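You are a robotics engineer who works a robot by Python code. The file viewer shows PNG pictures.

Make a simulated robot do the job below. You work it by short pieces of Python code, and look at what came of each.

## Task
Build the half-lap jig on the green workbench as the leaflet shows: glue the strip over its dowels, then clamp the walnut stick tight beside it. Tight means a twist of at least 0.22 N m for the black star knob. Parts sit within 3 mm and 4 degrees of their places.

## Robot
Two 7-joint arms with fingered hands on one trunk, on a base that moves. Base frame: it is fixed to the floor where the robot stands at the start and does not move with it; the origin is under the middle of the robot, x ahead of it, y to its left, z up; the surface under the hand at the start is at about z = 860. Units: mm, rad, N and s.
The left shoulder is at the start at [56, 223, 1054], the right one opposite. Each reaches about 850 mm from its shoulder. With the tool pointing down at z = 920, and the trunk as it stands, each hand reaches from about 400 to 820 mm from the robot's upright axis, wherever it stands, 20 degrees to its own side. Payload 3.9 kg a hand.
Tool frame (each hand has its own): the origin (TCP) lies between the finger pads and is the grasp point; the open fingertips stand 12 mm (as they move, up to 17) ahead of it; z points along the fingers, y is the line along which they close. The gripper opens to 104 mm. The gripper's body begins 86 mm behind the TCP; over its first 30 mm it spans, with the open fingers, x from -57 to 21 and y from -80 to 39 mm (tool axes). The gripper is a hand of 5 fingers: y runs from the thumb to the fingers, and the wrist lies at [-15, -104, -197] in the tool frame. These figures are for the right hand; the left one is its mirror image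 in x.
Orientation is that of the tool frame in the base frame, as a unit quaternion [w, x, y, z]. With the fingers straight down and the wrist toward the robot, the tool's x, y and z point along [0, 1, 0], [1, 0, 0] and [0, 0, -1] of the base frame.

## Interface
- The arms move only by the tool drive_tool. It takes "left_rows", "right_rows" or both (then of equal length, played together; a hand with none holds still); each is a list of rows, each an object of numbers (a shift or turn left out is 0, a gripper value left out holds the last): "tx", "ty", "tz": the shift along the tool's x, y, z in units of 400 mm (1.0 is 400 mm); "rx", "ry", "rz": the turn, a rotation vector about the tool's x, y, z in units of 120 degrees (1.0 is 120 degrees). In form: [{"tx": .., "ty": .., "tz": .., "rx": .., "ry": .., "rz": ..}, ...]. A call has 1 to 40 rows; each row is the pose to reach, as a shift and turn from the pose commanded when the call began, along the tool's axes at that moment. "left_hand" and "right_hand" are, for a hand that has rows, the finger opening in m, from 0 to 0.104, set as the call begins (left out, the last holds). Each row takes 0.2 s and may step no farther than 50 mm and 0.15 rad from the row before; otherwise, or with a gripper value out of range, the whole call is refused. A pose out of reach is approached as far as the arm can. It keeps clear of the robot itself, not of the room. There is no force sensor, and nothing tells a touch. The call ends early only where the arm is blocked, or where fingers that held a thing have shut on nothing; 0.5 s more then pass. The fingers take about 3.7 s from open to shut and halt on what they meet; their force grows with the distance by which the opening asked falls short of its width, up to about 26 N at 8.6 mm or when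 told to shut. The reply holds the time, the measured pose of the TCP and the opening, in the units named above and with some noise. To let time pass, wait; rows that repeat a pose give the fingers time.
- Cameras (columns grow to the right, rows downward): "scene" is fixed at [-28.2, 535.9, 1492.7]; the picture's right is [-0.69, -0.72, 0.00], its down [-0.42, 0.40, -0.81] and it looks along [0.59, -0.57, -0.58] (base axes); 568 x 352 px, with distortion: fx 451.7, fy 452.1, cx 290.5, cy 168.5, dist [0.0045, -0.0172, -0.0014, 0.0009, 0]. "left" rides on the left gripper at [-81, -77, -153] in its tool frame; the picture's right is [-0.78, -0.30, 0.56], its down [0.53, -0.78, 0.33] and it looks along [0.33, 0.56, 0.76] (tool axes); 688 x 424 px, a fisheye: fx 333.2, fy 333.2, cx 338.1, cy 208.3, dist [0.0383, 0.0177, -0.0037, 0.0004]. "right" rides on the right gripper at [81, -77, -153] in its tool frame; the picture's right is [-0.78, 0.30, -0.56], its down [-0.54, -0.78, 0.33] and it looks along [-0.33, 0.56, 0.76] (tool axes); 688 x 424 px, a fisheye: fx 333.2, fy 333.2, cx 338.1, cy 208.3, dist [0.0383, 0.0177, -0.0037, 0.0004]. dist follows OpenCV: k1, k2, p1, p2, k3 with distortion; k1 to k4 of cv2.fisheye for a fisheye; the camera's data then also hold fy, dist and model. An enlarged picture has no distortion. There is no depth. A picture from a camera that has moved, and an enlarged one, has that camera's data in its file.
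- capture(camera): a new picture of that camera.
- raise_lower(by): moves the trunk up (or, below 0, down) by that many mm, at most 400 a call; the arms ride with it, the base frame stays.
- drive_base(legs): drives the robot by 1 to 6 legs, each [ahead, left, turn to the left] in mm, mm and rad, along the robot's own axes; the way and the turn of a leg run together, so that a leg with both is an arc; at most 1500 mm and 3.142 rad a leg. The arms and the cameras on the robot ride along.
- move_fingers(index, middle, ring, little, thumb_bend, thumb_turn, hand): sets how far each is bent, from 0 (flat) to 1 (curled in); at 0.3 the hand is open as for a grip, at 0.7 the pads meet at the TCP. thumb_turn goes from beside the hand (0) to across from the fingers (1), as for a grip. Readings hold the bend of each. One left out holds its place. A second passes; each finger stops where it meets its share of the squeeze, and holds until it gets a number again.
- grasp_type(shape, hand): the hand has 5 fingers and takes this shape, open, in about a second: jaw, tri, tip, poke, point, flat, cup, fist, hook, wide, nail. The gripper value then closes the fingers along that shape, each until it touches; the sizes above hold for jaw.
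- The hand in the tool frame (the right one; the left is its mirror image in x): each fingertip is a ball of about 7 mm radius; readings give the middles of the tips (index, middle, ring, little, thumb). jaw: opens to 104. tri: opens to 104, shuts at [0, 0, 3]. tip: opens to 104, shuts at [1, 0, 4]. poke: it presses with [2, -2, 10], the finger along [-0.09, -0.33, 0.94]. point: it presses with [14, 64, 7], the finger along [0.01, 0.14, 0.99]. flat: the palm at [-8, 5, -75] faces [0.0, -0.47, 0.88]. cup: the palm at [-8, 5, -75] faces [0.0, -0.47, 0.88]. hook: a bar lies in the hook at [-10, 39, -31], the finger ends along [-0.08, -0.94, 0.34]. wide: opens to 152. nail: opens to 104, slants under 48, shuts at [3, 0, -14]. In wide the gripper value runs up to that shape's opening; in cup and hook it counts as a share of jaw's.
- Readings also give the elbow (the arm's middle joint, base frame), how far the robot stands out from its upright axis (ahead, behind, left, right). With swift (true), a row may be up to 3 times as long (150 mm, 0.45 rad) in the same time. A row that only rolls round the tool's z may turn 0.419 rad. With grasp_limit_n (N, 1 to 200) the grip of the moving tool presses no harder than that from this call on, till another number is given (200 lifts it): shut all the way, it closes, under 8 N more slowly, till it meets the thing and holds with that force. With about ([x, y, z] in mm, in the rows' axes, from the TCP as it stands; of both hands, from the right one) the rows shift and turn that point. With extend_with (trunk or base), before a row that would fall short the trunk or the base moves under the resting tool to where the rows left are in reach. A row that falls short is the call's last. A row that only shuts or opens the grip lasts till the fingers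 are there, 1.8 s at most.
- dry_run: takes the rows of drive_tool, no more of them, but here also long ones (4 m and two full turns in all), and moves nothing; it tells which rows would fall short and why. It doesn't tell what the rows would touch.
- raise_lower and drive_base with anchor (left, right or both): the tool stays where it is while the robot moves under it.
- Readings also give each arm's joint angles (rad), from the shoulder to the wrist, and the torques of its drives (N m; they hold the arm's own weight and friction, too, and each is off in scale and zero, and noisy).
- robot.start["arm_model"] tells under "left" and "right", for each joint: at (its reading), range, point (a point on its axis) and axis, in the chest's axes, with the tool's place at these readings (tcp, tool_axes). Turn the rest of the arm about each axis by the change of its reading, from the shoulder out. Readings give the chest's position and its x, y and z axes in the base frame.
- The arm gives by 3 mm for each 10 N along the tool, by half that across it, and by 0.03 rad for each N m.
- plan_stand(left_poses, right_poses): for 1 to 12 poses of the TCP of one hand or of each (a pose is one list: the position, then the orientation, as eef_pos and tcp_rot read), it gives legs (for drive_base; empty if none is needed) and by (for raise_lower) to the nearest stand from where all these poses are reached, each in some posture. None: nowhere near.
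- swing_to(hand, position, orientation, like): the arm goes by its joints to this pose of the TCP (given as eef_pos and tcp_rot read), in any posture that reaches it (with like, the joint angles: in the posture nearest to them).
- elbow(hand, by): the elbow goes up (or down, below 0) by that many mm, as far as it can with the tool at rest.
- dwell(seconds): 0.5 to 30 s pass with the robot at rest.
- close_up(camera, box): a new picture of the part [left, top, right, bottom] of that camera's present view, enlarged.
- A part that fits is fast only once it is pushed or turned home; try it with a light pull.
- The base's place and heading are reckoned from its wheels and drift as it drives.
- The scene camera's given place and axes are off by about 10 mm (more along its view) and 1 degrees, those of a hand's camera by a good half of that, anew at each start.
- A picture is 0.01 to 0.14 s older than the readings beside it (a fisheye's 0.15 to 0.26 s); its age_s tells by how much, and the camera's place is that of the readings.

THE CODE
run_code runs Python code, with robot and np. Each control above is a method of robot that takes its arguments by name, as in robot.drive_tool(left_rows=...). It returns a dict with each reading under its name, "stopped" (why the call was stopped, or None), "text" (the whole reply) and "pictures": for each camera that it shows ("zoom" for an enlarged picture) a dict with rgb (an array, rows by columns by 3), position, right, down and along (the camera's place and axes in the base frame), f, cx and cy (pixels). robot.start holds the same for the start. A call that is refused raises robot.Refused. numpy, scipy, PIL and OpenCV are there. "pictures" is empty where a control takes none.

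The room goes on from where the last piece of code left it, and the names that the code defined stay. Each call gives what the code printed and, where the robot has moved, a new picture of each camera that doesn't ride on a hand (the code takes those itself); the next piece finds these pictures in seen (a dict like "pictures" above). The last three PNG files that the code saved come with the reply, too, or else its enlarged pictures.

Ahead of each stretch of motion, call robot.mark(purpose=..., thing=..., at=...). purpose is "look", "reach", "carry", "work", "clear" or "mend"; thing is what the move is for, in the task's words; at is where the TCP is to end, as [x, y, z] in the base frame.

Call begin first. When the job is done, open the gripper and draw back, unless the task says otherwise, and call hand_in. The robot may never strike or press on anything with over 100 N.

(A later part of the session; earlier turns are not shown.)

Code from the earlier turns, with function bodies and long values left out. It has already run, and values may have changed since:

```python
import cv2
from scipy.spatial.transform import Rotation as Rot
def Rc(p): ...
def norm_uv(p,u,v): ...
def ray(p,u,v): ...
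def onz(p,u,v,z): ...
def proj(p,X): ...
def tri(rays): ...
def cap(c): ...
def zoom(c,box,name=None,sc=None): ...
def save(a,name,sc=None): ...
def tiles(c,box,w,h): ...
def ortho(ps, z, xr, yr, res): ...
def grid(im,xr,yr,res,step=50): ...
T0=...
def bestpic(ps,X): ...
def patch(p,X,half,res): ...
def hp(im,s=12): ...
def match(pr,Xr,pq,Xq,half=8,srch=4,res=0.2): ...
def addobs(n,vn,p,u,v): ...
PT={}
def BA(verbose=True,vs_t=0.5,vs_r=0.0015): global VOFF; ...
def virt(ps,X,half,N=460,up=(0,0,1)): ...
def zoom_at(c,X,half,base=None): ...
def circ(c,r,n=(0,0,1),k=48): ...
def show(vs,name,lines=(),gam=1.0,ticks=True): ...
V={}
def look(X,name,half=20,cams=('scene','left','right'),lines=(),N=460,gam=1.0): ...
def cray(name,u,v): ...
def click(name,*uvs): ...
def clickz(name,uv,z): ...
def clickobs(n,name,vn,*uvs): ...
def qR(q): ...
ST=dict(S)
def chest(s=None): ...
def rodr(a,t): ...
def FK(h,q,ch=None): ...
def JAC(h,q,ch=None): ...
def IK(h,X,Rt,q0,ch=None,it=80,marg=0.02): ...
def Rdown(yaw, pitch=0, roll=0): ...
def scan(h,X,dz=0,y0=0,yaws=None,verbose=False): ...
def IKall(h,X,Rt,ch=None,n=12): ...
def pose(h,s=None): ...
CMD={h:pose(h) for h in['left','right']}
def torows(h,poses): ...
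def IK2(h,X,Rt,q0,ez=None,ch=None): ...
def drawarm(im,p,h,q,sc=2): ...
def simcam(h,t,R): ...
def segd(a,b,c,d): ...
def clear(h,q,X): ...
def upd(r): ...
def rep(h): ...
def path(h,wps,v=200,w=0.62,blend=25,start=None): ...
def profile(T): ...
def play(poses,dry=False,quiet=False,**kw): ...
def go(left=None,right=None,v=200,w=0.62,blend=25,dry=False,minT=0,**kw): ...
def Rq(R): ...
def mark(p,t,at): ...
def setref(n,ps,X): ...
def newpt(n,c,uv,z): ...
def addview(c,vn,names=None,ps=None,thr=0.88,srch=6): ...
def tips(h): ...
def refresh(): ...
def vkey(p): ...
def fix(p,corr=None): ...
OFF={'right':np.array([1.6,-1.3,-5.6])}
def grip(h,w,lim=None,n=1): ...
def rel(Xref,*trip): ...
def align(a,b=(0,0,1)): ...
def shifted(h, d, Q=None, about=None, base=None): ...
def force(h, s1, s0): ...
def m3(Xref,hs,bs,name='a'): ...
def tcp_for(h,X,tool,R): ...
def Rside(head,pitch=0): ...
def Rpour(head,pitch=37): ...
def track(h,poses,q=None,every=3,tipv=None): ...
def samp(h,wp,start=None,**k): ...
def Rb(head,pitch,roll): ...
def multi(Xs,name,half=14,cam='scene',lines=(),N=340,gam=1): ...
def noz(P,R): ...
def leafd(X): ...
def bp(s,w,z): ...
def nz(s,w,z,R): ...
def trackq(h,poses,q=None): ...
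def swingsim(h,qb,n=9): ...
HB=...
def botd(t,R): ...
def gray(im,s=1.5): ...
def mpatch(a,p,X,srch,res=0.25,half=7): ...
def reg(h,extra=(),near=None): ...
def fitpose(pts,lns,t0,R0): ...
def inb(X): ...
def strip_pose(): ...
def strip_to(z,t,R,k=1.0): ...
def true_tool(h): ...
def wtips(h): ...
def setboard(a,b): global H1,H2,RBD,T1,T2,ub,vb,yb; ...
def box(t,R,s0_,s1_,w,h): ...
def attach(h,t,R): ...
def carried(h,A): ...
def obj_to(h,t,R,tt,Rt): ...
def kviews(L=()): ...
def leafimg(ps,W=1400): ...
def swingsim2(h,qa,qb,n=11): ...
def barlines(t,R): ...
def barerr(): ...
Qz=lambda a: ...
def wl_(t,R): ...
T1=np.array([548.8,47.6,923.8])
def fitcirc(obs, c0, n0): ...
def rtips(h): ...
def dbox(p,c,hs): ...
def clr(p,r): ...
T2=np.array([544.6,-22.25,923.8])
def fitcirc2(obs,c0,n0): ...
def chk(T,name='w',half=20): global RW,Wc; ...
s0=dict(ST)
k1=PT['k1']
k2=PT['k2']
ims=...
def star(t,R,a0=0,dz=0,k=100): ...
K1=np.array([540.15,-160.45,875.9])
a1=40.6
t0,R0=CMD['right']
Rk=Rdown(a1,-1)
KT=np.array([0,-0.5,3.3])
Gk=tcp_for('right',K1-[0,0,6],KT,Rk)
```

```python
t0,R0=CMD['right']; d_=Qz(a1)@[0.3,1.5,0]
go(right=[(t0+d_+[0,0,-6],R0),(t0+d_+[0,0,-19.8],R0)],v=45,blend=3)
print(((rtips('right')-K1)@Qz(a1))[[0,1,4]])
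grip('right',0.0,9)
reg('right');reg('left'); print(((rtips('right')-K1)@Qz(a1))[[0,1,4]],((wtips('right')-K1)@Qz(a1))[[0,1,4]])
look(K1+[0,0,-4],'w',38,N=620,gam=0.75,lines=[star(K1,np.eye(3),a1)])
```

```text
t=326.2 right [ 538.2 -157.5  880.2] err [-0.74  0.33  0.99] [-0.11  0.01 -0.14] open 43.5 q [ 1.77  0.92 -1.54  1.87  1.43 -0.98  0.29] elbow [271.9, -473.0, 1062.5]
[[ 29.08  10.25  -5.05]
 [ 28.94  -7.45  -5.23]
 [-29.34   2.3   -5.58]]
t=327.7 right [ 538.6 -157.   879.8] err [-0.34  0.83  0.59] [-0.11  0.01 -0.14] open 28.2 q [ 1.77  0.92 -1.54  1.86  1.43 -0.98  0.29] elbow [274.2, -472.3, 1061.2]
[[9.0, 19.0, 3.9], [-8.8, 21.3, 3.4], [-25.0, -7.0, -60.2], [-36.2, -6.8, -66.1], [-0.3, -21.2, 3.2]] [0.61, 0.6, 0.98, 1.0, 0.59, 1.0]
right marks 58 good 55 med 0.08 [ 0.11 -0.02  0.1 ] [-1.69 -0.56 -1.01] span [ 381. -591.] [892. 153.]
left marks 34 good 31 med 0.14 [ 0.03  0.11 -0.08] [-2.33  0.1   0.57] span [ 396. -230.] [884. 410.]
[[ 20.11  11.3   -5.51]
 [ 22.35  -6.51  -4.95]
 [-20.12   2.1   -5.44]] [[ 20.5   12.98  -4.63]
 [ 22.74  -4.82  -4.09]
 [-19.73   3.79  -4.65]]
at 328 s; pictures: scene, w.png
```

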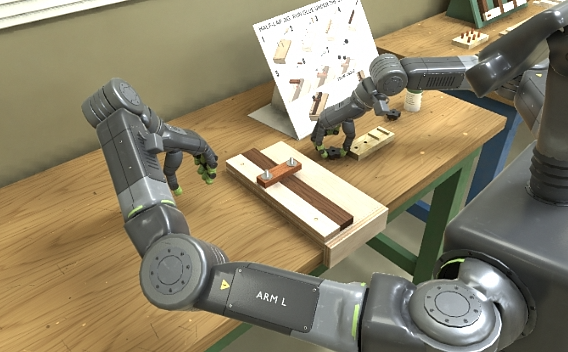

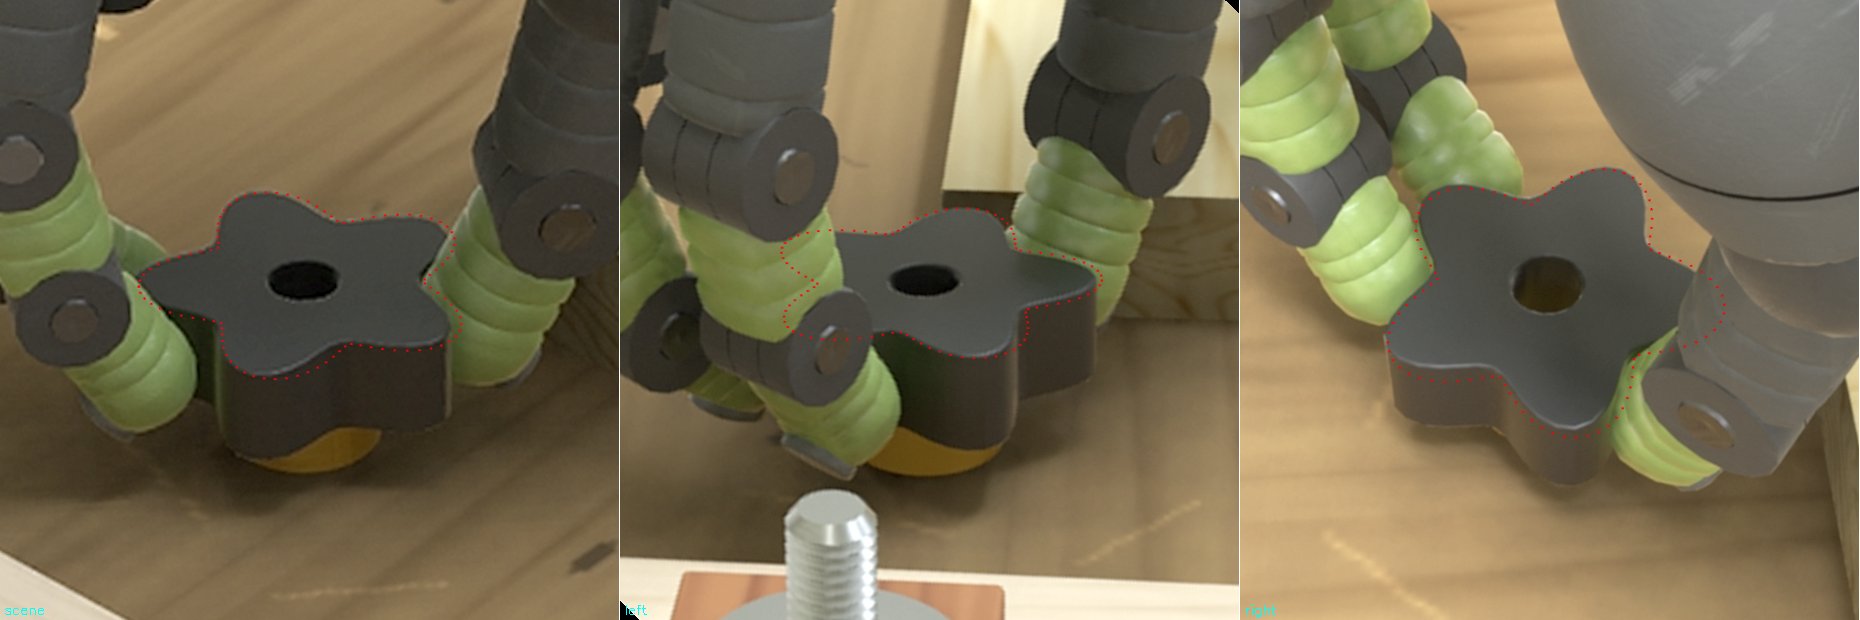

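```python
Kc,e=click('w',(303,280),(924,279),(1546,284)); print(Kc-K1,e)
RK=Qz(a1); AK=attach('right',Kc,RK)
show(V['w'],'w',[star(Kc,RK),star(Kc,RK,0,-12),circ(Kc-[0,0,22],10),circ(Kc,4.5)],0.75)
for T in(T1,T2):
  q=np.array(ST['right_joint angles'])
  for yaw in(40,70,100,120,140,160):
    q,e,pts=IK('right',T+[0,0,25],Rdown(yaw),q); print(yaw,q,round(e,1),pts[3].round(),pts[5].round(),round(min(leafd(x) for x in np.r_[HB@Rdown(yaw).T+T+[0,0,25],pts[3:6],[(pts[3]+2*pts[5])/3]])))
  q=np.array(ST['right_joint angles'])
  for yaw in(20,-10,-40,-60,-80):
    q,e,pts=IK('right',T+[0,0,25],Rdown(yaw),q); print(yaw,q,round(e,1),pts[3].round(),pts[5].round())
```

```text
[0.71 0.43 0.42] [0.044925075974656614, 0.044624452880350815, 0.02458628510419966]
40 [ 1.89  0.34 -1.48  1.59  1.35 -1.16  0.63] 0.0 [ 371. -311. 1103.] [ 478.  -31. 1146.] 214
70 [ 1.79  0.33 -1.35  1.42  1.67 -1.17 -0.13] 0.0 [ 375. -308. 1075.] [ 527.  -56. 1146.] 218
100 [ 1.74  0.19 -1.24  1.11  1.9  -1.42 -0.81] 0.0 [ 385. -267. 1061.] [ 582.  -53. 1146.] 197
120 [ 1.76  0.06 -1.22  0.84  1.98 -1.65 -1.23] 0.1 [ 387. -221. 1069.] [ 614.  -35. 1146.] 191
140 [ 1.82 -0.15 -1.25  0.44  1.99 -1.91 -1.68] 0.3 [ 379. -154. 1089.] [ 638.   -8. 1146.] 194
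160 [ 1.98 -0.29 -2.22  0.25  2.84 -1.99 -2.17] 13.5 [ 362. -112. 1116.] [ 635.   17. 1148.] 205
20 [ 1.93  0.28 -1.53  1.63  1.21 -1.32  1.06] 0.0 [ 374. -293. 1117.] [ 456.   -2. 1146.]
-10 [ 2.01  0.13 -1.61  1.54  1.19 -1.58  1.58] 0.0 [ 375. -244. 1141.] [ 443.   51. 1146.]
-40 [ 2.08 -0.05 -1.73  1.32  1.36 -1.77  1.98] 0.1 [ 368. -185. 1161.] [ 459.  103. 1146.]
-60 [ 2.12 -0.18 -1.83  1.09  1.54 -1.87  2.19] 0.1 [ 358. -144. 1168.] [ 484.  130. 1146.]
-80 [ 2.1  -0.31 -1.92  0.82  1.7  -1.98  2.36] 0.1 [ 348. -104. 1158.] [ 516.  148. 1146.]
40 [ 1.88  0.54 -1.47  1.72  1.4  -1.16  0.55] 0.0 [ 348. -372. 1098.] [ 474. -101. 1146.] 161
70 [ 1.78  0.51 -1.34  1.53  1.73 -1.18 -0.21] 0.0 [ 354. -366. 1071.] [ 523. -125. 1146.] 180
100 [ 1.73  0.38 -1.24  1.24  1.95 -1.45 -0.85] 0.0 [ 371. -326. 1058.] [ 577. -122. 1146.] 155
120 [ 1.74  0.26 -1.24  1.02  2.03 -1.67 -1.23] 0.0 [ 381. -286. 1064.] [ 610. -105. 1146.] 144
140 [ 1.8   0.11 -1.3   0.76  2.08 -1.89 -1.61] 0.1 [ 386. -239. 1079.] [ 634.  -78. 1146.] 142
160 [ 2.   -0.08 -2.05  0.49  2.66 -1.99 -2.17] 0.3 [ 375. -177. 1131.] [ 647.  -44. 1146.] 148
20 [ 1.93  0.48 -1.52  1.77  1.23 -1.3   1.  ] 0.0 [ 353. -357. 1112.] [ 452.  -72. 1146.]
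-10 [ 2.01  0.34 -1.61  1.73  1.18 -1.57  1.55] 0.0 [ 364. -312. 1138.] [ 439.  -19. 1146.]
-40 [ 2.1   0.16 -1.74  1.54  1.35 -1.77  2.  ] 0.1 [ 366. -256. 1167.] [ 455.   33. 1146.]
-60 [ 2.16  0.04 -1.86  1.36  1.55 -1.83  2.24] 0.1 [ 361. -216. 1185.] [ 479.   61. 1146.]
-80 [ 2.18 -0.07 -1.97  1.15  1.75 -1.91  2.44] 0.1 [ 357. -179. 1187.] [ 512.   78. 1146.]
at 328 s; pictures: w.png
```

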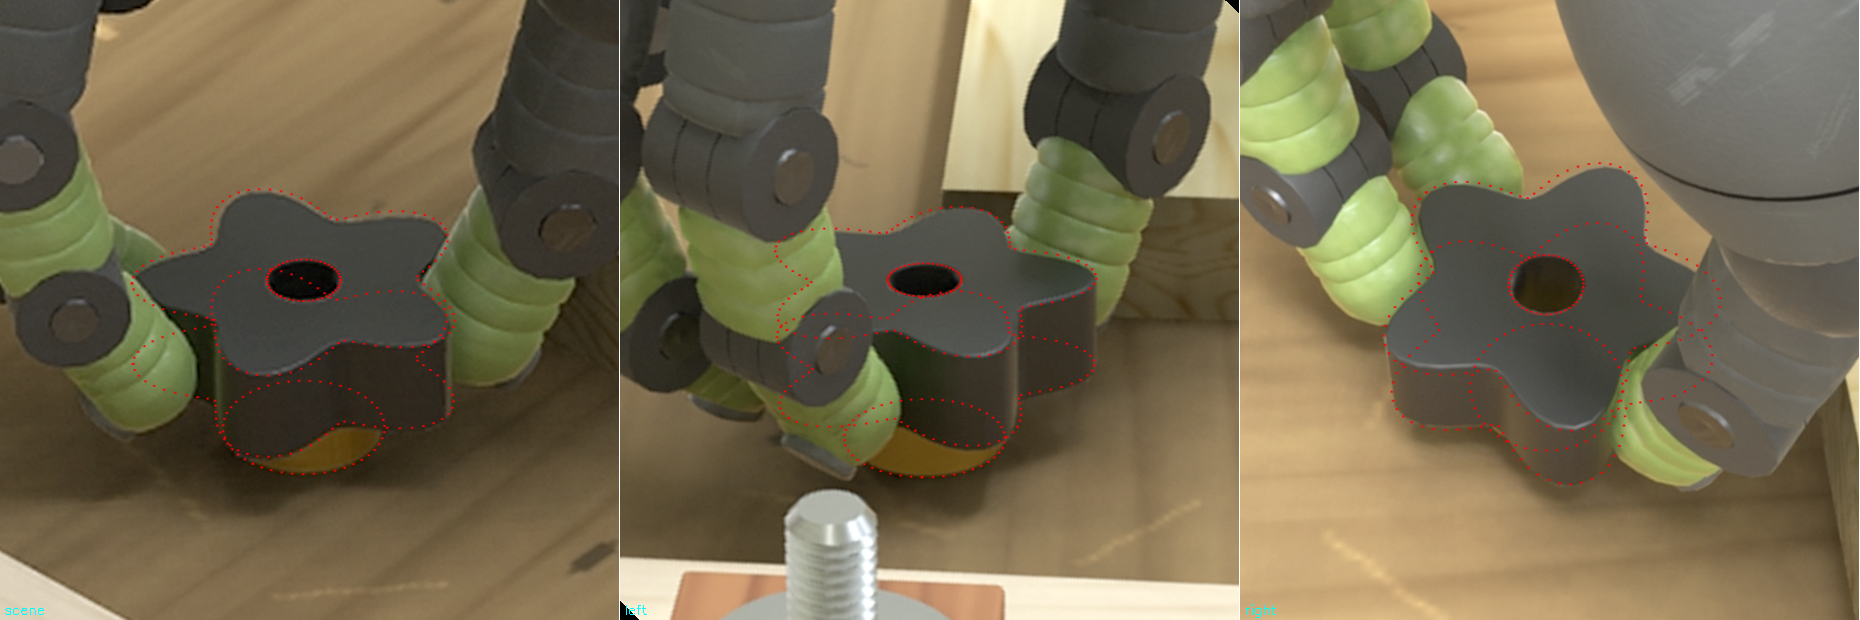

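```python
tgt=obj_to('right',Kc,RK,T1+[0,0,22+6.5],Qz(90)); print(tgt[0])
t0,R0=CMD['right']
mark('carry','star knob',tgt[0]-[0,0,8])
wp=[(t0+[0,0,32],R0),(t0+[2,55,88],Qz(20)@R0),(tgt[0]+[0,-18,9],tgt[1]),tgt]
go(right=wp,v=160,blend=22); print(ST['right_fingertips'])
def kl_(t,R): return [star(t,R),circ(t-22*R[:,2],10,R[:,2]),circ(t,4.5,R[:,2])]
def chkk(T,name='w',half=32,N=620):
    global Kc,RK
    reg('right');reg('left'); Kc,RK=carried('right',AK); print('top',Kc-T,'boss',Kc-22*RK[:,2]-T,Rot.from_matrix(RK).as_euler('ZYX',degrees=True))
    look(T+[0,0,10],name,half,lines=kl_(Kc,RK)+[T],N=N,gam=0.7)
chkk(T1)
```

```text
[545.85  47.97 955.19]
t=330.9 right [544.8  47.8 955.4] err [-1.05 -0.17  0.21] [ 0.03 -0.11 -0.23] open 28.0 q [ 1.81  0.28 -1.36  1.26  1.93 -1.25 -0.6 ] elbow [377.1, -294.5, 1079.9]
[[9.0, 19.0, 3.9], [-8.8, 21.3, 3.4], [-25.3, -5.2, -65.2], [-36.4, -6.2, -71.1], [-0.3, -21.2, 3.2]]
right marks 48 good 46 med 0.11 [ 0.1  -0.13 -0.09] [-1.28  0.07 -1.91] span [ 396. -184.] [892. 470.]
left marks 34 good 31 med 0.14 [0.11 0.01 0.01] [-1.41 -0.2   0.85] span [ 396. -230.] [884. 410.]
top [-1.84 -0.24 28.53] boss [-1.84 -0.2   6.53] [89.93 -0.11  0.01]
at 331 s; pictures: scene, w.png
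```

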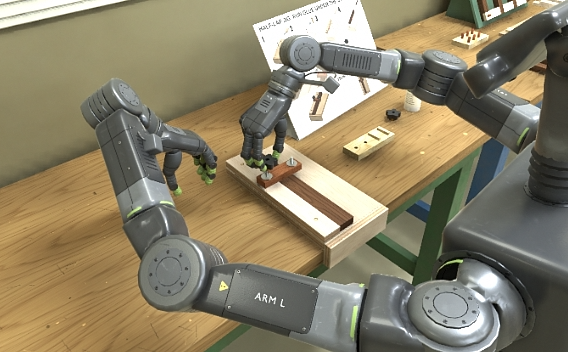

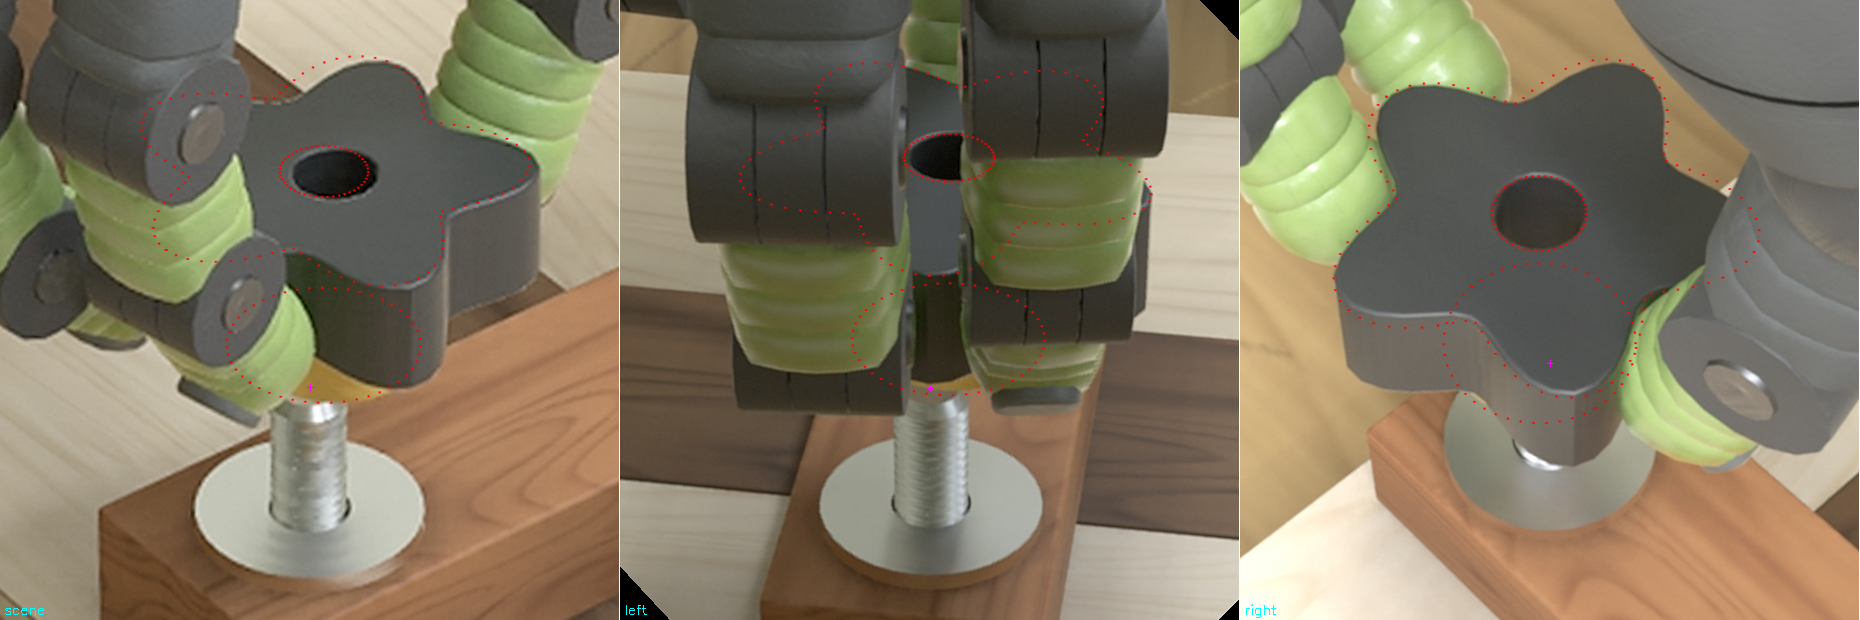

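```python
d_=np.array([2.2,0.6,-5.2])
play({'right':[shifted('right',d_*[1,1,.6]),shifted('right',d_),shifted('right',d_),shifted('right',d_)]})
chkk(T1)
```

```text
t=331.8 right [549.1  49.  949.9] err [ 1.05  0.43 -0.09] [ 0.03 -0.11 -0.23] open 28.0 q [ 1.8   0.27 -1.36  1.24  1.93 -1.25 -0.61] elbow [377.6, -292.2, 1077.4]
right marks 48 good 46 med 0.13 [ 0.05 -0.03  0.05] [-2.34 -0.89 -3.91] span [ 396. -173.] [892. 470.]
left marks 34 good 31 med 0.15 [0.1  0.02 0.01] [-1.47 -0.48  0.88] span [ 396. -230.] [884. 410.]
top [ 0.4  -1.26 24.18] boss [ 0.4  -1.22  2.18] [89.94 -0.1  -0.  ]
at 332 s; pictures: scene, w.png
```

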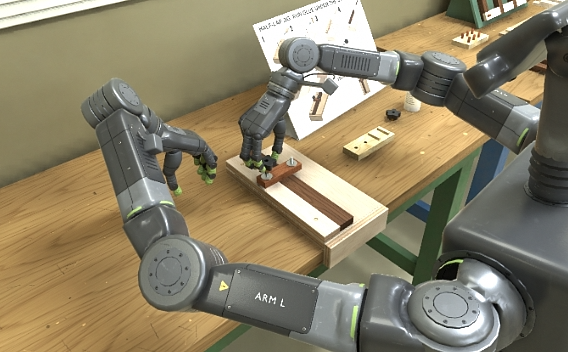

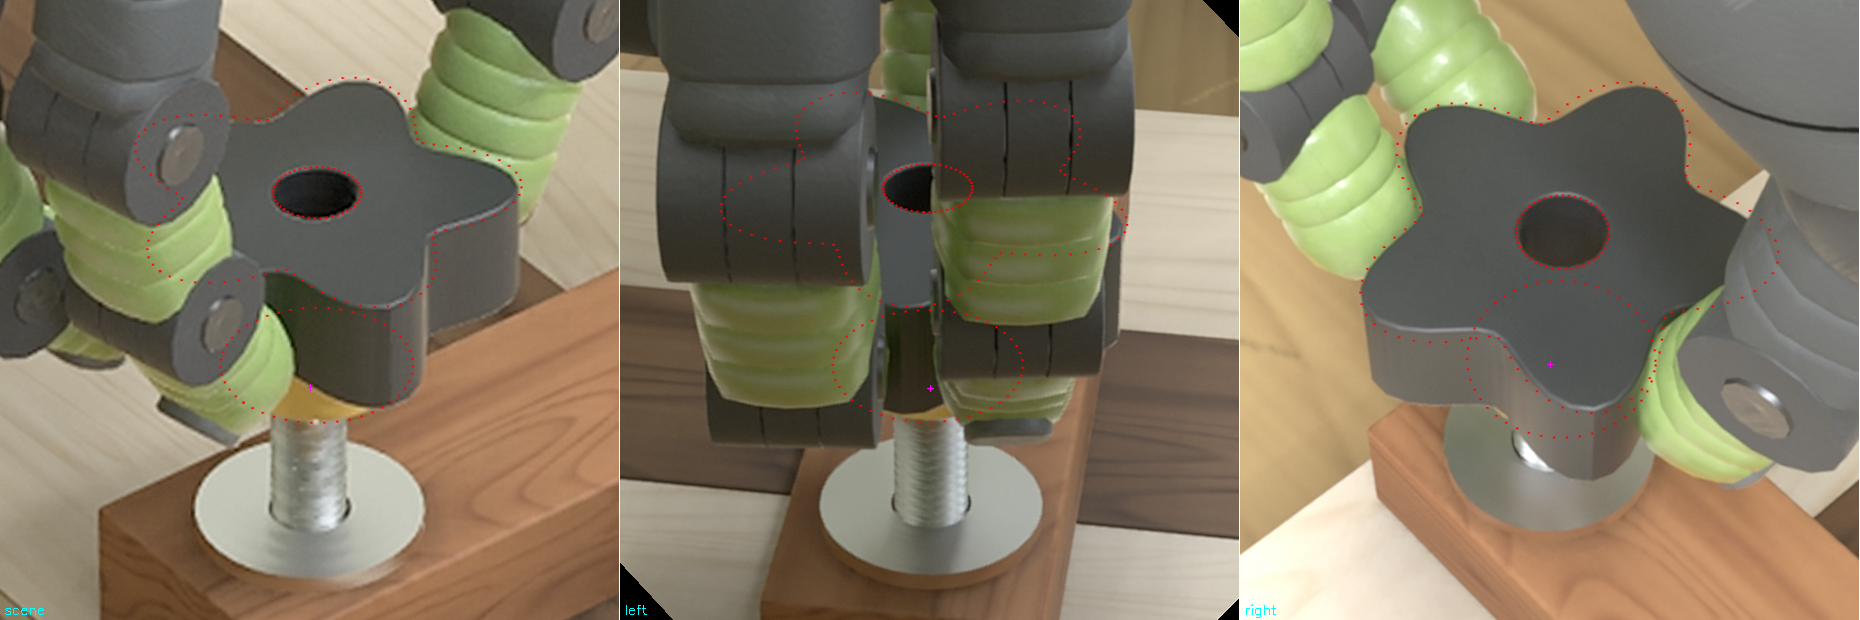

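```python
s0=dict(ST)
play({'right':[shifted('right',[-0.4,1.2,-z]) for z in(0.6,1.8,3,4.2,4.2)]}); print(force('right',ST,s0),ST['right_fingertips'])
chkk(T1)
```

```text
t=332.9 right [547.6  49.5 945.8] err [-0.05 -0.27  0.01] [ 0.03 -0.11 -0.23] open 28.1 q [ 1.8   0.27 -1.37  1.25  1.92 -1.24 -0.61] elbow [377.9, -291.7, 1074.9]
[-0.14 -0.25  0.02] [[9.0, 19.0, 3.9], [-8.8, 21.3, 3.4], [-25.3, -5.2, -65.2], [-36.4, -6.2, -71.1], [-0.3, -21.2, 3.2]]
right marks 50 good 47 med 0.12 [ 0.09 -0.    0.05] [-2.95 -0.04 -4.19] span [ 396. -173.] [892. 470.]
left marks 35 good 32 med 0.15 [0.1  0.01 0.02] [-1.44 -0.54  0.79] span [ 396. -230.] [884. 410.]
top [-0.18  0.02 20.67] boss [-0.17  0.06 -1.33] [89.92 -0.1  -0.01]
at 333 s; pictures: scene, w.png
```

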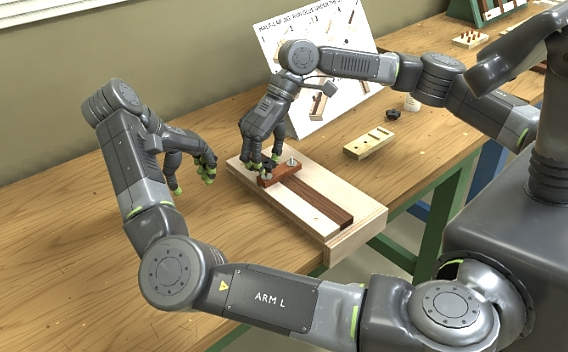

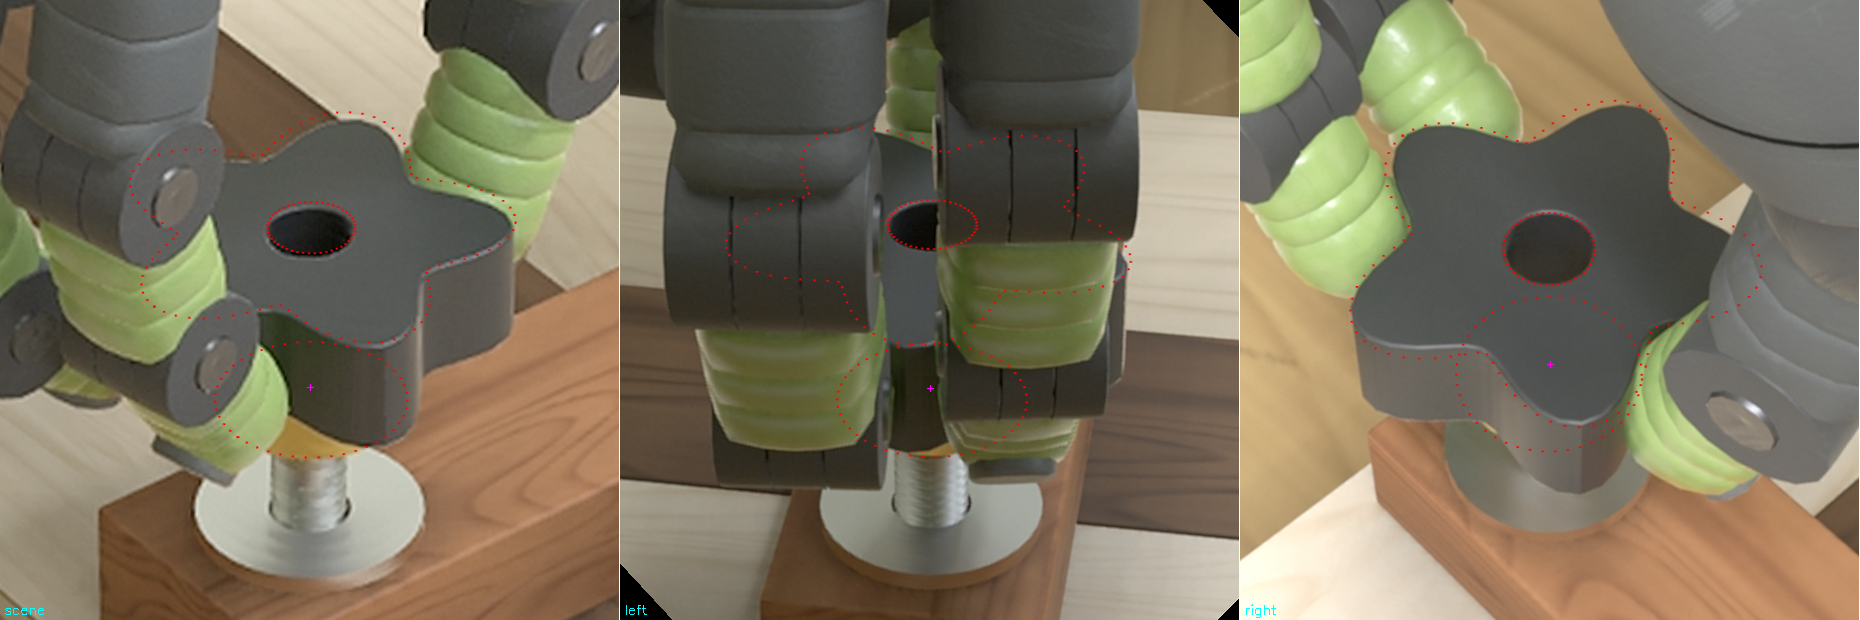

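```python
sK=dict(ST)
for i in range(3):
    play({'right':[shifted('right',[0,0,-z]) for z in(2,4)]}); F=force('right',ST,sK); print(F,ST['right_fingertips'])
    if F[2]>1.8: break
chkk(T1)
```

```text
t=333.6 right [548.4  50.1 941.3] err [ 0.75  0.33 -0.49] [ 0.03 -0.11 -0.23] open 27.8 q [ 1.79  0.27 -1.37  1.25  1.92 -1.24 -0.61] elbow [378.6, -293.5, 1074.5]
[-0.32  0.18  0.34] [[9.0, 19.0, 3.9], [-8.8, 21.3, 3.4], [-25.3, -5.2, -65.2], [-36.4, -6.2, -71.1], [-0.3, -21.2, 3.2]]
t=334.4 right [547.1  50.2 936.5] err [-0.55  0.43 -1.29] [ 0.03 -0.11 -0.23] open 27.8 q [ 1.78  0.28 -1.37  1.25  1.91 -1.23 -0.61] elbow [375.4, -292.7, 1068.4]
[-1.47  0.42  0.78] [[9.0, 19.0, 3.9], [-8.8, 21.3, 3.4], [-25.3, -5.2, -65.2], [-36.4, -6.2, -71.1], [1.1, -22.2, 2.8]]
t=335.2 right [546.7  49.6 936.9] err [-0.95 -0.17  3.11] [ 0.15 -0.34 -0.35] open 29.0 q [ 1.78  0.28 -1.37  1.26  1.91 -1.23 -0.61] elbow [377.3, -294.6, 1071.7]
[-0.34  0.37  5.49] [[9.0, 19.0, 3.9], [-8.6, 21.2, 2.9], [-25.3, -5.2, -65.2], [-36.4, -6.2, -71.1], [0.1, -21.9, 2.5]]
right marks 47 good 45 med 0.11 [ 0.05 -0.05  0.05] [-2.68  0.84 -3.48] span [ 396. -173.] [892. 470.]
left marks 34 good 31 med 0.17 [ 0.1  -0.    0.02] [-1.48 -0.54  0.84] span [ 396. -230.] [884. 410.]
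top [ 0.08 -0.   10.69] boss [  0.12   0.11 -11.31] [89.89 -0.3  -0.12]
at 335 s; pictures: scene, w.png
```

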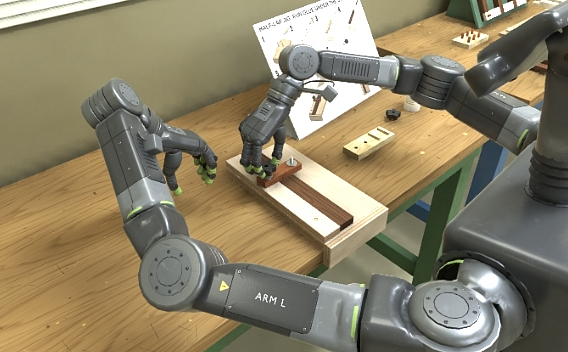

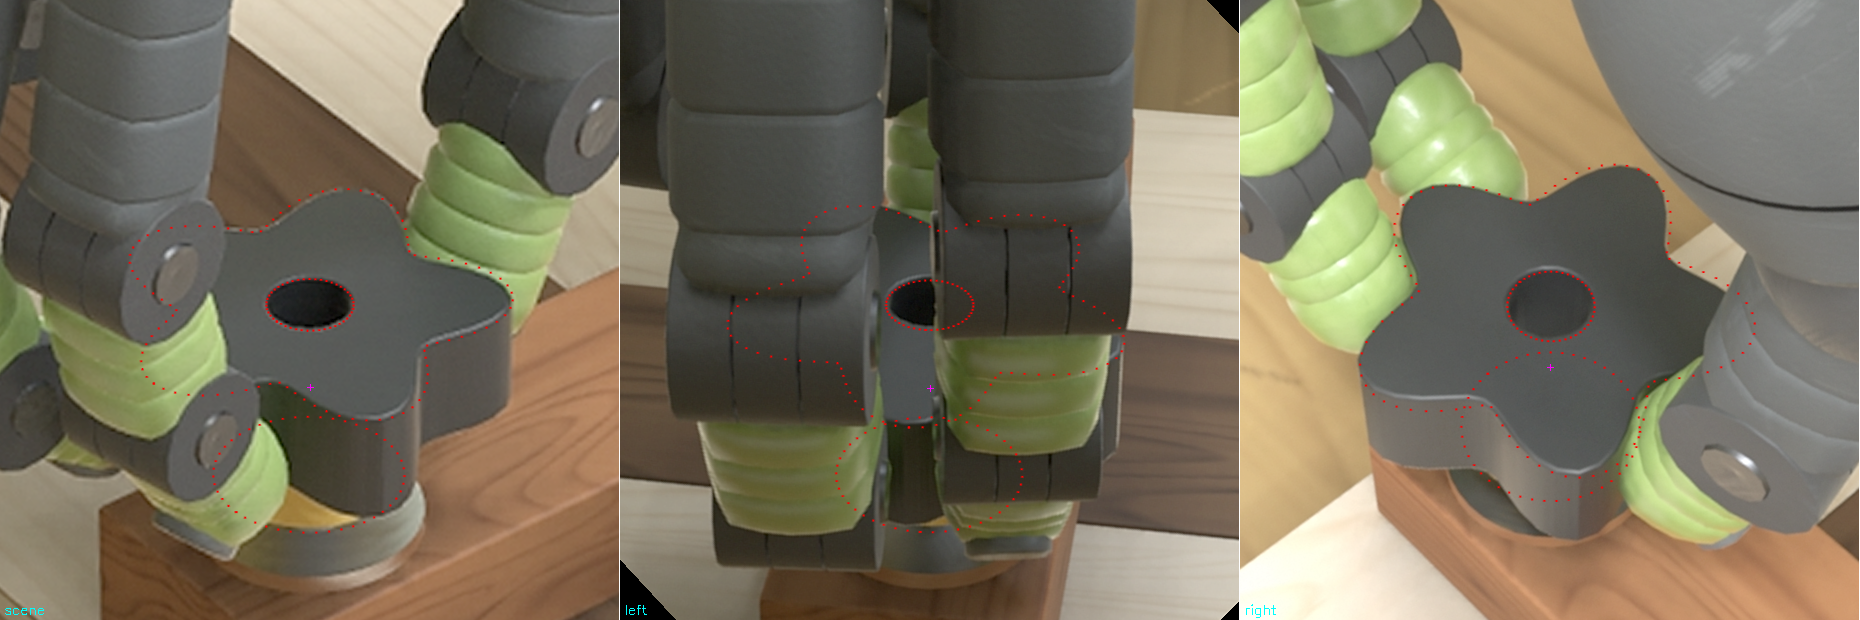

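```python
def kcmd(T,yaw,z,R=None):
    p=complex(T[0],T[1])-(1.8-1.63j)-np.exp(1j*np.radians(yaw))*(-0.57+0.65j)
    return np.array([p.real,p.imag,z]),(Rdown(yaw) if R is None else R)
t0,R0=CMD['right']; print(t0,kcmd(T1,90,0)[0])
mark('work','star knob',t0)
ps=[kcmd(T1,90-112*s,t0[2]+min(1,5*s)*1.0,Qz(-112*s)@R0) for s in profile(2.8)]
print([round(min(np.linalg.norm(a-b) for a in np.r_[HB@p[1].T+p[0]] for b in (HB*[-1,1,1])@CMD['left'][1].T+CMD['left'][0])) for p in ps])
play({'right':ps+[ps[-1]]}); print(ST['right_fingertips'],ST['right_joint torques'])
chkk(T1)
```

```text
[547.65  49.77 933.79] [547.65  49.8    0.  ]
[31, 31, 31, 37, 39, 44, 50, 55, 60, 67, 74, 82, 90, 98, 102]
t=338.7 right [549.6  48.1 936.3] err [ 2.31 -0.31  1.51] [ 0.1  -0.09 -0.43] open 27.4 q [ 2.07  0.05 -1.74  1.49  1.27 -1.61  1.81] elbow [368.7, -217.2, 1158.5]
[[9.0, 19.0, 3.9], [-8.6, 21.2, 2.9], [-25.3, -5.2, -65.2], [-36.4, -6.2, -71.1], [0.1, -21.9, 2.5]] [12.01, 0.71, 3.53, -0.03, 0.2, -0.11, -0.16]
right marks 42 good 41 med 0.09 [ 0.42 -0.34 -0.11] [ 0.54 -0.01 -1.99] span [ 381. -191.] [892. 231.]
left marks 29 good 27 med 0.12 [ 0.11 -0.01 -0.01] [-1.16  0.09  0.98] span [ 396. -251.] [884. 430.]
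top [-0.43  0.01 10.25] boss [ -0.26   0.19 -11.75] [-21.67  -0.24   0.61]
at 339 s; pictures: scene, w.png
```

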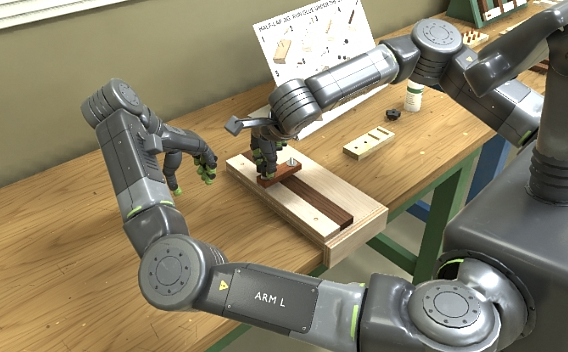

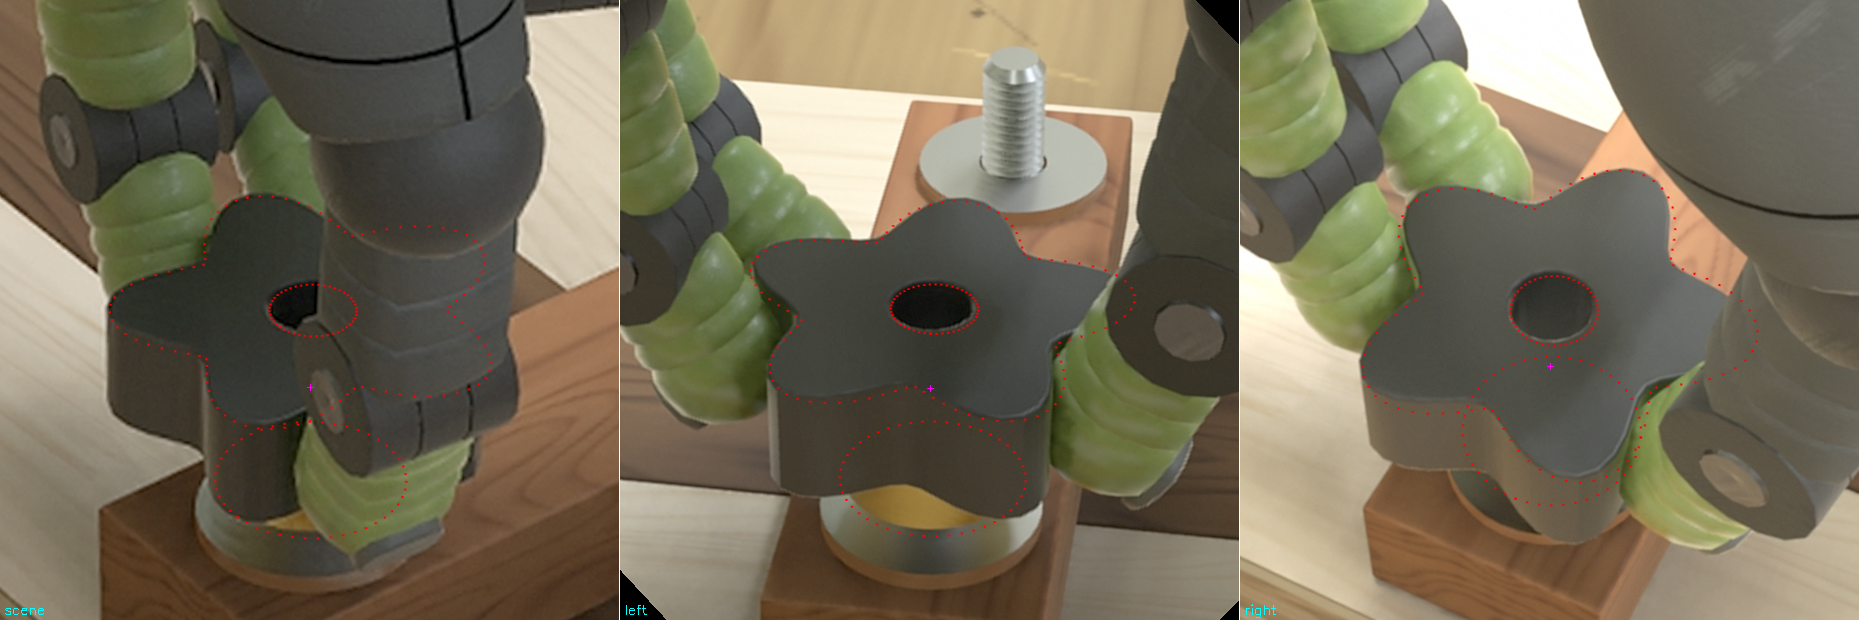

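```python
def thumbcmd(T,ang,Rr,z,yaw=-22):
    p=complex(T[0],T[1])+Rr*np.exp(1j*np.radians(ang))-(1.8-1.63j)-np.exp(1j*np.radians(yaw))*(-0.17+1.55j-34.0)
    return np.array([p.real,p.imag,z]),Rdown(yaw,-1)
t0,R0=CMD['right']
st=thumbcmd(T1,158,26.3,938.3); print(st[0]-t0)
mark('work','star knob',st[0])
play({'right':[(t0+[0,0,1.5],R0),(t0+(st[0]-t0)*0.4+[0,0,1],R0),st,st]},right_hand=0.050); print(ST['right_fingertips'])
reg('right');reg('left'); print(wtips('right')[4]-T1,np.linalg.norm((wtips('right')[4]-T1)[:2]))
KT1=T1+[0,0,10.5]
look(T1+[0,0,6],'w',38,lines=kl_(KT1,Qz(-22)),N=620,gam=0.7)
```

```text
[ 6.43 -3.57  3.51]
t=340.0 right [553.9  44.1 938.2] err [ 0.18 -0.74 -0.1 ] [-0.03  0.1  -0.18] open 51.2 q [ 2.07  0.06 -1.74  1.48  1.27 -1.6   1.78] elbow [368.4, -223.3, 1159.9]
[[8.8, 33.1, 3.7], [-9.3, 31.1, 2.7], [-24.9, -7.2, -56.6], [-36.8, -9.1, -64.0], [0.2, -34.5, 2.9]]
right marks 39 good 39 med 0.07 [ 0.03 -0.    0.01] [-1.36 -1.51 -1.11] span [ 381. -229.] [892. 230.]
left marks 28 good 27 med 0.14 [0.11 0.01 0.02] [-1.43 -0.36  1.28] span [ 396. -251.] [884. 430.]
[-25.71   9.79   6.54] 27.506377202455397
at 340 s; pictures: scene, w.png
```

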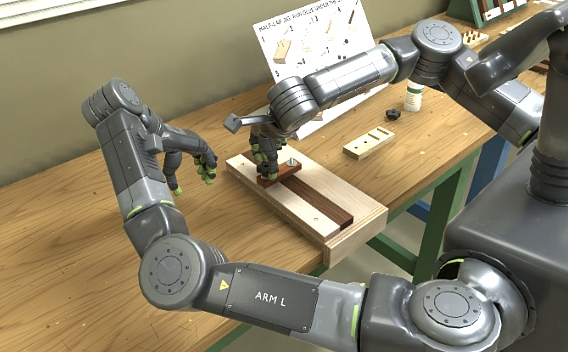

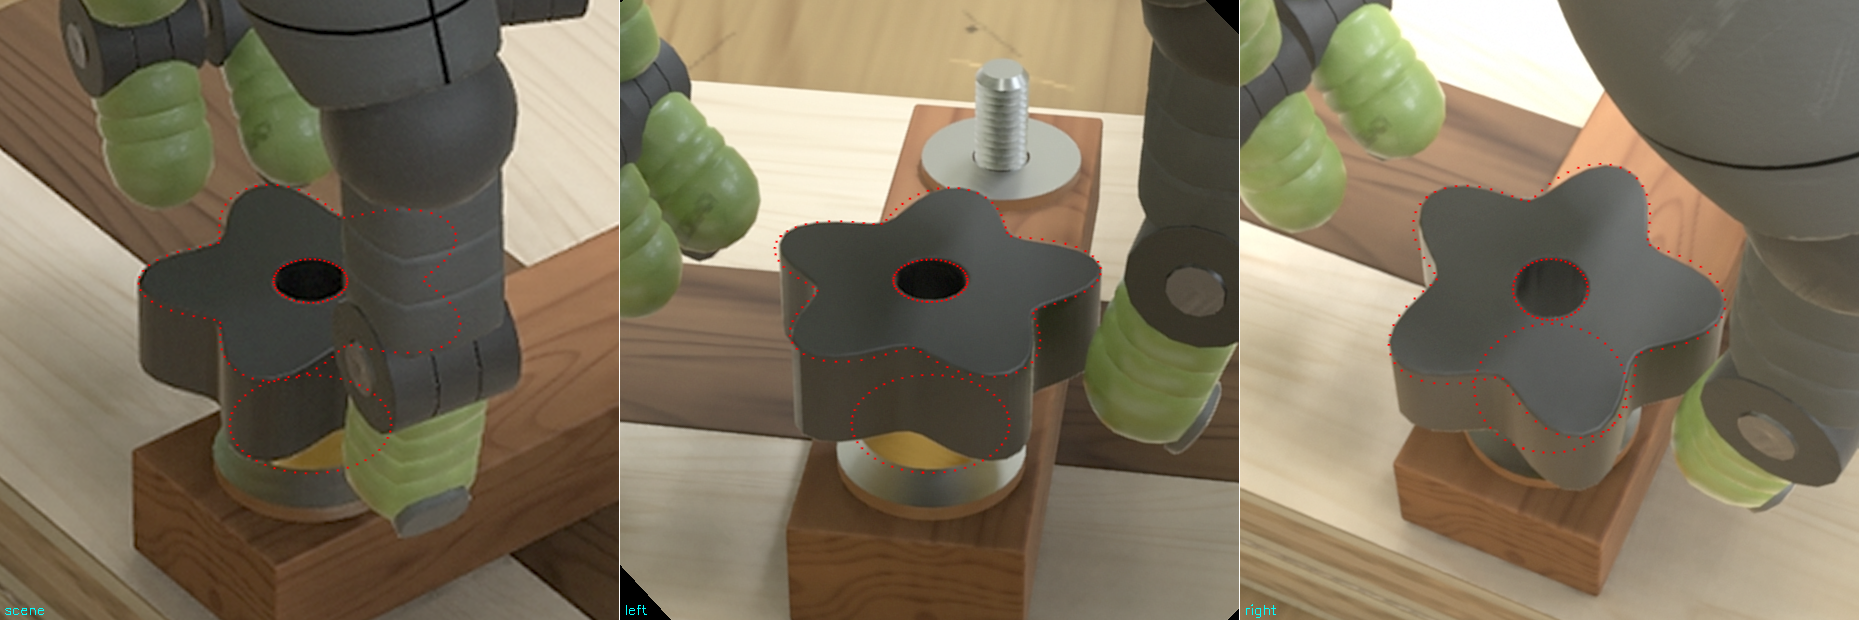

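```python
def thumbcmd(T,ang,Rr,z,yaw=-22,k=-36.0):
    p=complex(T[0],T[1])+Rr*np.exp(1j*np.radians(ang))-(1.8-1.63j)-np.exp(1j*np.radians(yaw))*(-0.17+1.55j+k)
    return np.array([p.real,p.imag,z]),Rdown(yaw,-1)
ps=[thumbcmd(T1,158-360*s,25.6,938.6-1.25*s) for s in profile(3.4)]
play({'right':ps}); print(ST['right_fingertips'])
reg('right');reg('left'); print(wtips('right')[4]-T1,np.linalg.norm((wtips('right')[4]-T1)[:2]))
KT1=T1+[0,0,9.25]
look(T1+[0,0,6],'w',38,lines=kl_(KT1,Qz(-22))+[T2],N=620,gam=0.7)
```

```text
t=344.1 right [557.4  44.8 937.2] err [ 1.18  0.97 -0.15] [-0.    0.26 -0.02] open 51.0 q [ 2.07  0.05 -1.74  1.46  1.27 -1.6   1.77] elbow [370.6, -221.5, 1159.0]
[[8.8, 33.1, 3.7], [-9.3, 31.1, 2.7], [-25.1, -6.5, -56.0], [-36.4, -8.6, -61.8], [-1.1, -33.9, 2.9]]
right marks 39 good 39 med 0.07 [ 0.01 -0.01  0.11] [-0.6  -1.57 -0.7 ] span [ 381. -229.] [892. 230.]
left marks 28 good 25 med 0.13 [ 0.1  -0.01  0.03] [-1.36 -0.75  0.83] span [ 396. -251.] [884. 430.]
[-22.04   8.27   5.7 ] 23.53806983973841
at 344 s; pictures: scene, w.png
```

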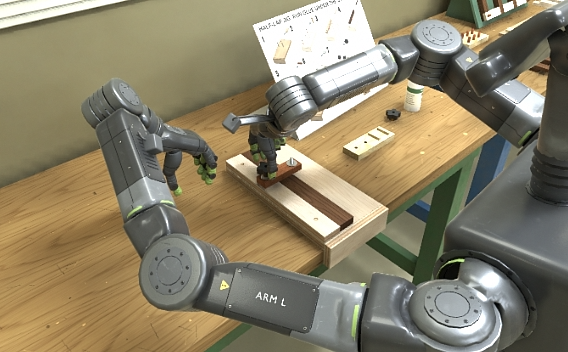

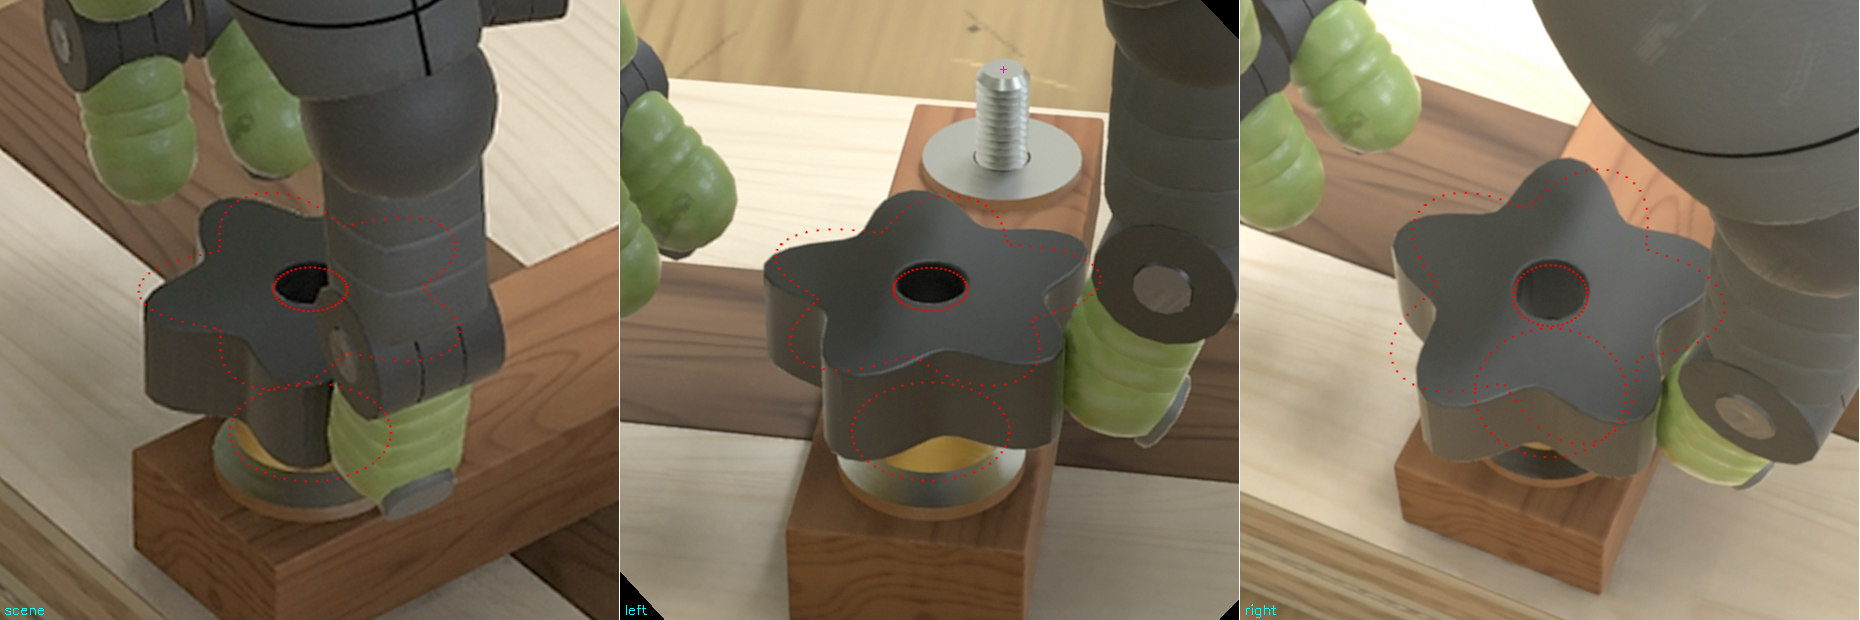

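```python
def knobz(T,guess,cam='left',verbose=True):
    # height of the knob's top over the bolt tip, from the dark hole
    X=T+[0,0,guess]; v=virt(zoom_at(cam,X,9),X,9,360); g=v['rgb'].astype(float).mean(2)
    ring=np.median(g[60:300,40:320]); dark=np.percentile(g[150:210,140:220],40); m=(g<(ring+dark)/2).astype(np.uint8)
    m=cv2.morphologyEx(m,cv2.MORPH_OPEN,np.ones((5,5),np.uint8)); nl,lab=cv2.connectedComponents(m); mm=(lab==lab[180,180]).astype(np.uint8)
    cs,_=cv2.findContours(mm,cv2.RETR_EXTERNAL,cv2.CHAIN_APPROX_NONE); (u,w),ax,an=cv2.fitEllipse(max(cs,key=len)); V['kz']=[v]
    o,d=cray('kz',u,w); P_,e=tri([(o,d),(T,np.array([0,0,1.]))])
    if verbose: print('knob top %.2f miss %.2f axes'%(P_[2]-T[2],2*e[0]),np.round(np.array(ax)/20,1))
    return P_[2]-T[2]
def knobang(T,z,cam='right'):
    X=T+[0,0,z]; v=virt(zoom_at(cam,X,28),X,28,400); g=cv2.GaussianBlur(v['rgb'].astype(np.float32)**0.6,(0,0),2)
    G=np.sqrt((cv2.Sobel(g,cv2.CV_32F,1,0)**2+cv2.Sobel(g,cv2.CV_32F,0,1)**2).sum(2)); G=np.minimum(G,np.percentile(G,92)); sc=[]
    for a in range(72):
        uv=proj(v,X+0.985*(star(X,np.eye(3),a,0,200)-X)).round().astype(int).clip(0,399); sc.append(G[uv[:,1],uv[:,0]].mean())
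    return int(np.argmax(sc))
z0=knobz(T1,9.9); print(knobang(T1,z0),knobang(T1,z0,'left'))
ps=[thumbcmd(T1,158-360*s,24.7,937.8-1.2*s,k=-34.7) for s in profile(3.2)]
play({'right':ps}); print(ST['right_fingertips'][4])
reg('right');reg('left'); print(wtips('right')[4]-T1,np.linalg.norm((wtips('right')[4]-T1)[:2]))
z1=knobz(T1,z0-1); an=knobang(T1,z1); print(an,knobang(T1,z1,'left'))
look(T1+[0,0,0],'w',32,lines=kl_(T1+[0,0,z1],Qz(an))+[T2,circ(T1-[0,0,15.3],12)],N=620,gam=0.7)
```

```text
knob top 10.19 miss 0.10 axes [4.9 8.6]
67 66
t=348.1 right [556.5  43.5 936.2] err [ 0.65 -0.48 -0.4 ] [ 0.06  0.16 -0.02] open 52.5 q [ 2.08  0.06 -1.74  1.47  1.28 -1.59  1.78] elbow [366.6, -223.3, 1162.0]
[0.4, -34.7, 3.8]
right marks 10 good 8 med 0.11 [-0.05 -0.19 -0.01] [-0.32 -1.96 -0.82] span [ 381. -229.] [715. 230.]
left marks 27 good 26 med 0.12 [ 0.09 -0.01  0.02] [-1.32 -0.51  0.9 ] span [ 396. -251.] [884. 410.]
[-24.32   7.34   3.11] 25.399812944975952
knob top 9.48 miss 0.11 axes [4.9 8.6]
7 3
at 348 s; pictures: scene, w.png
```

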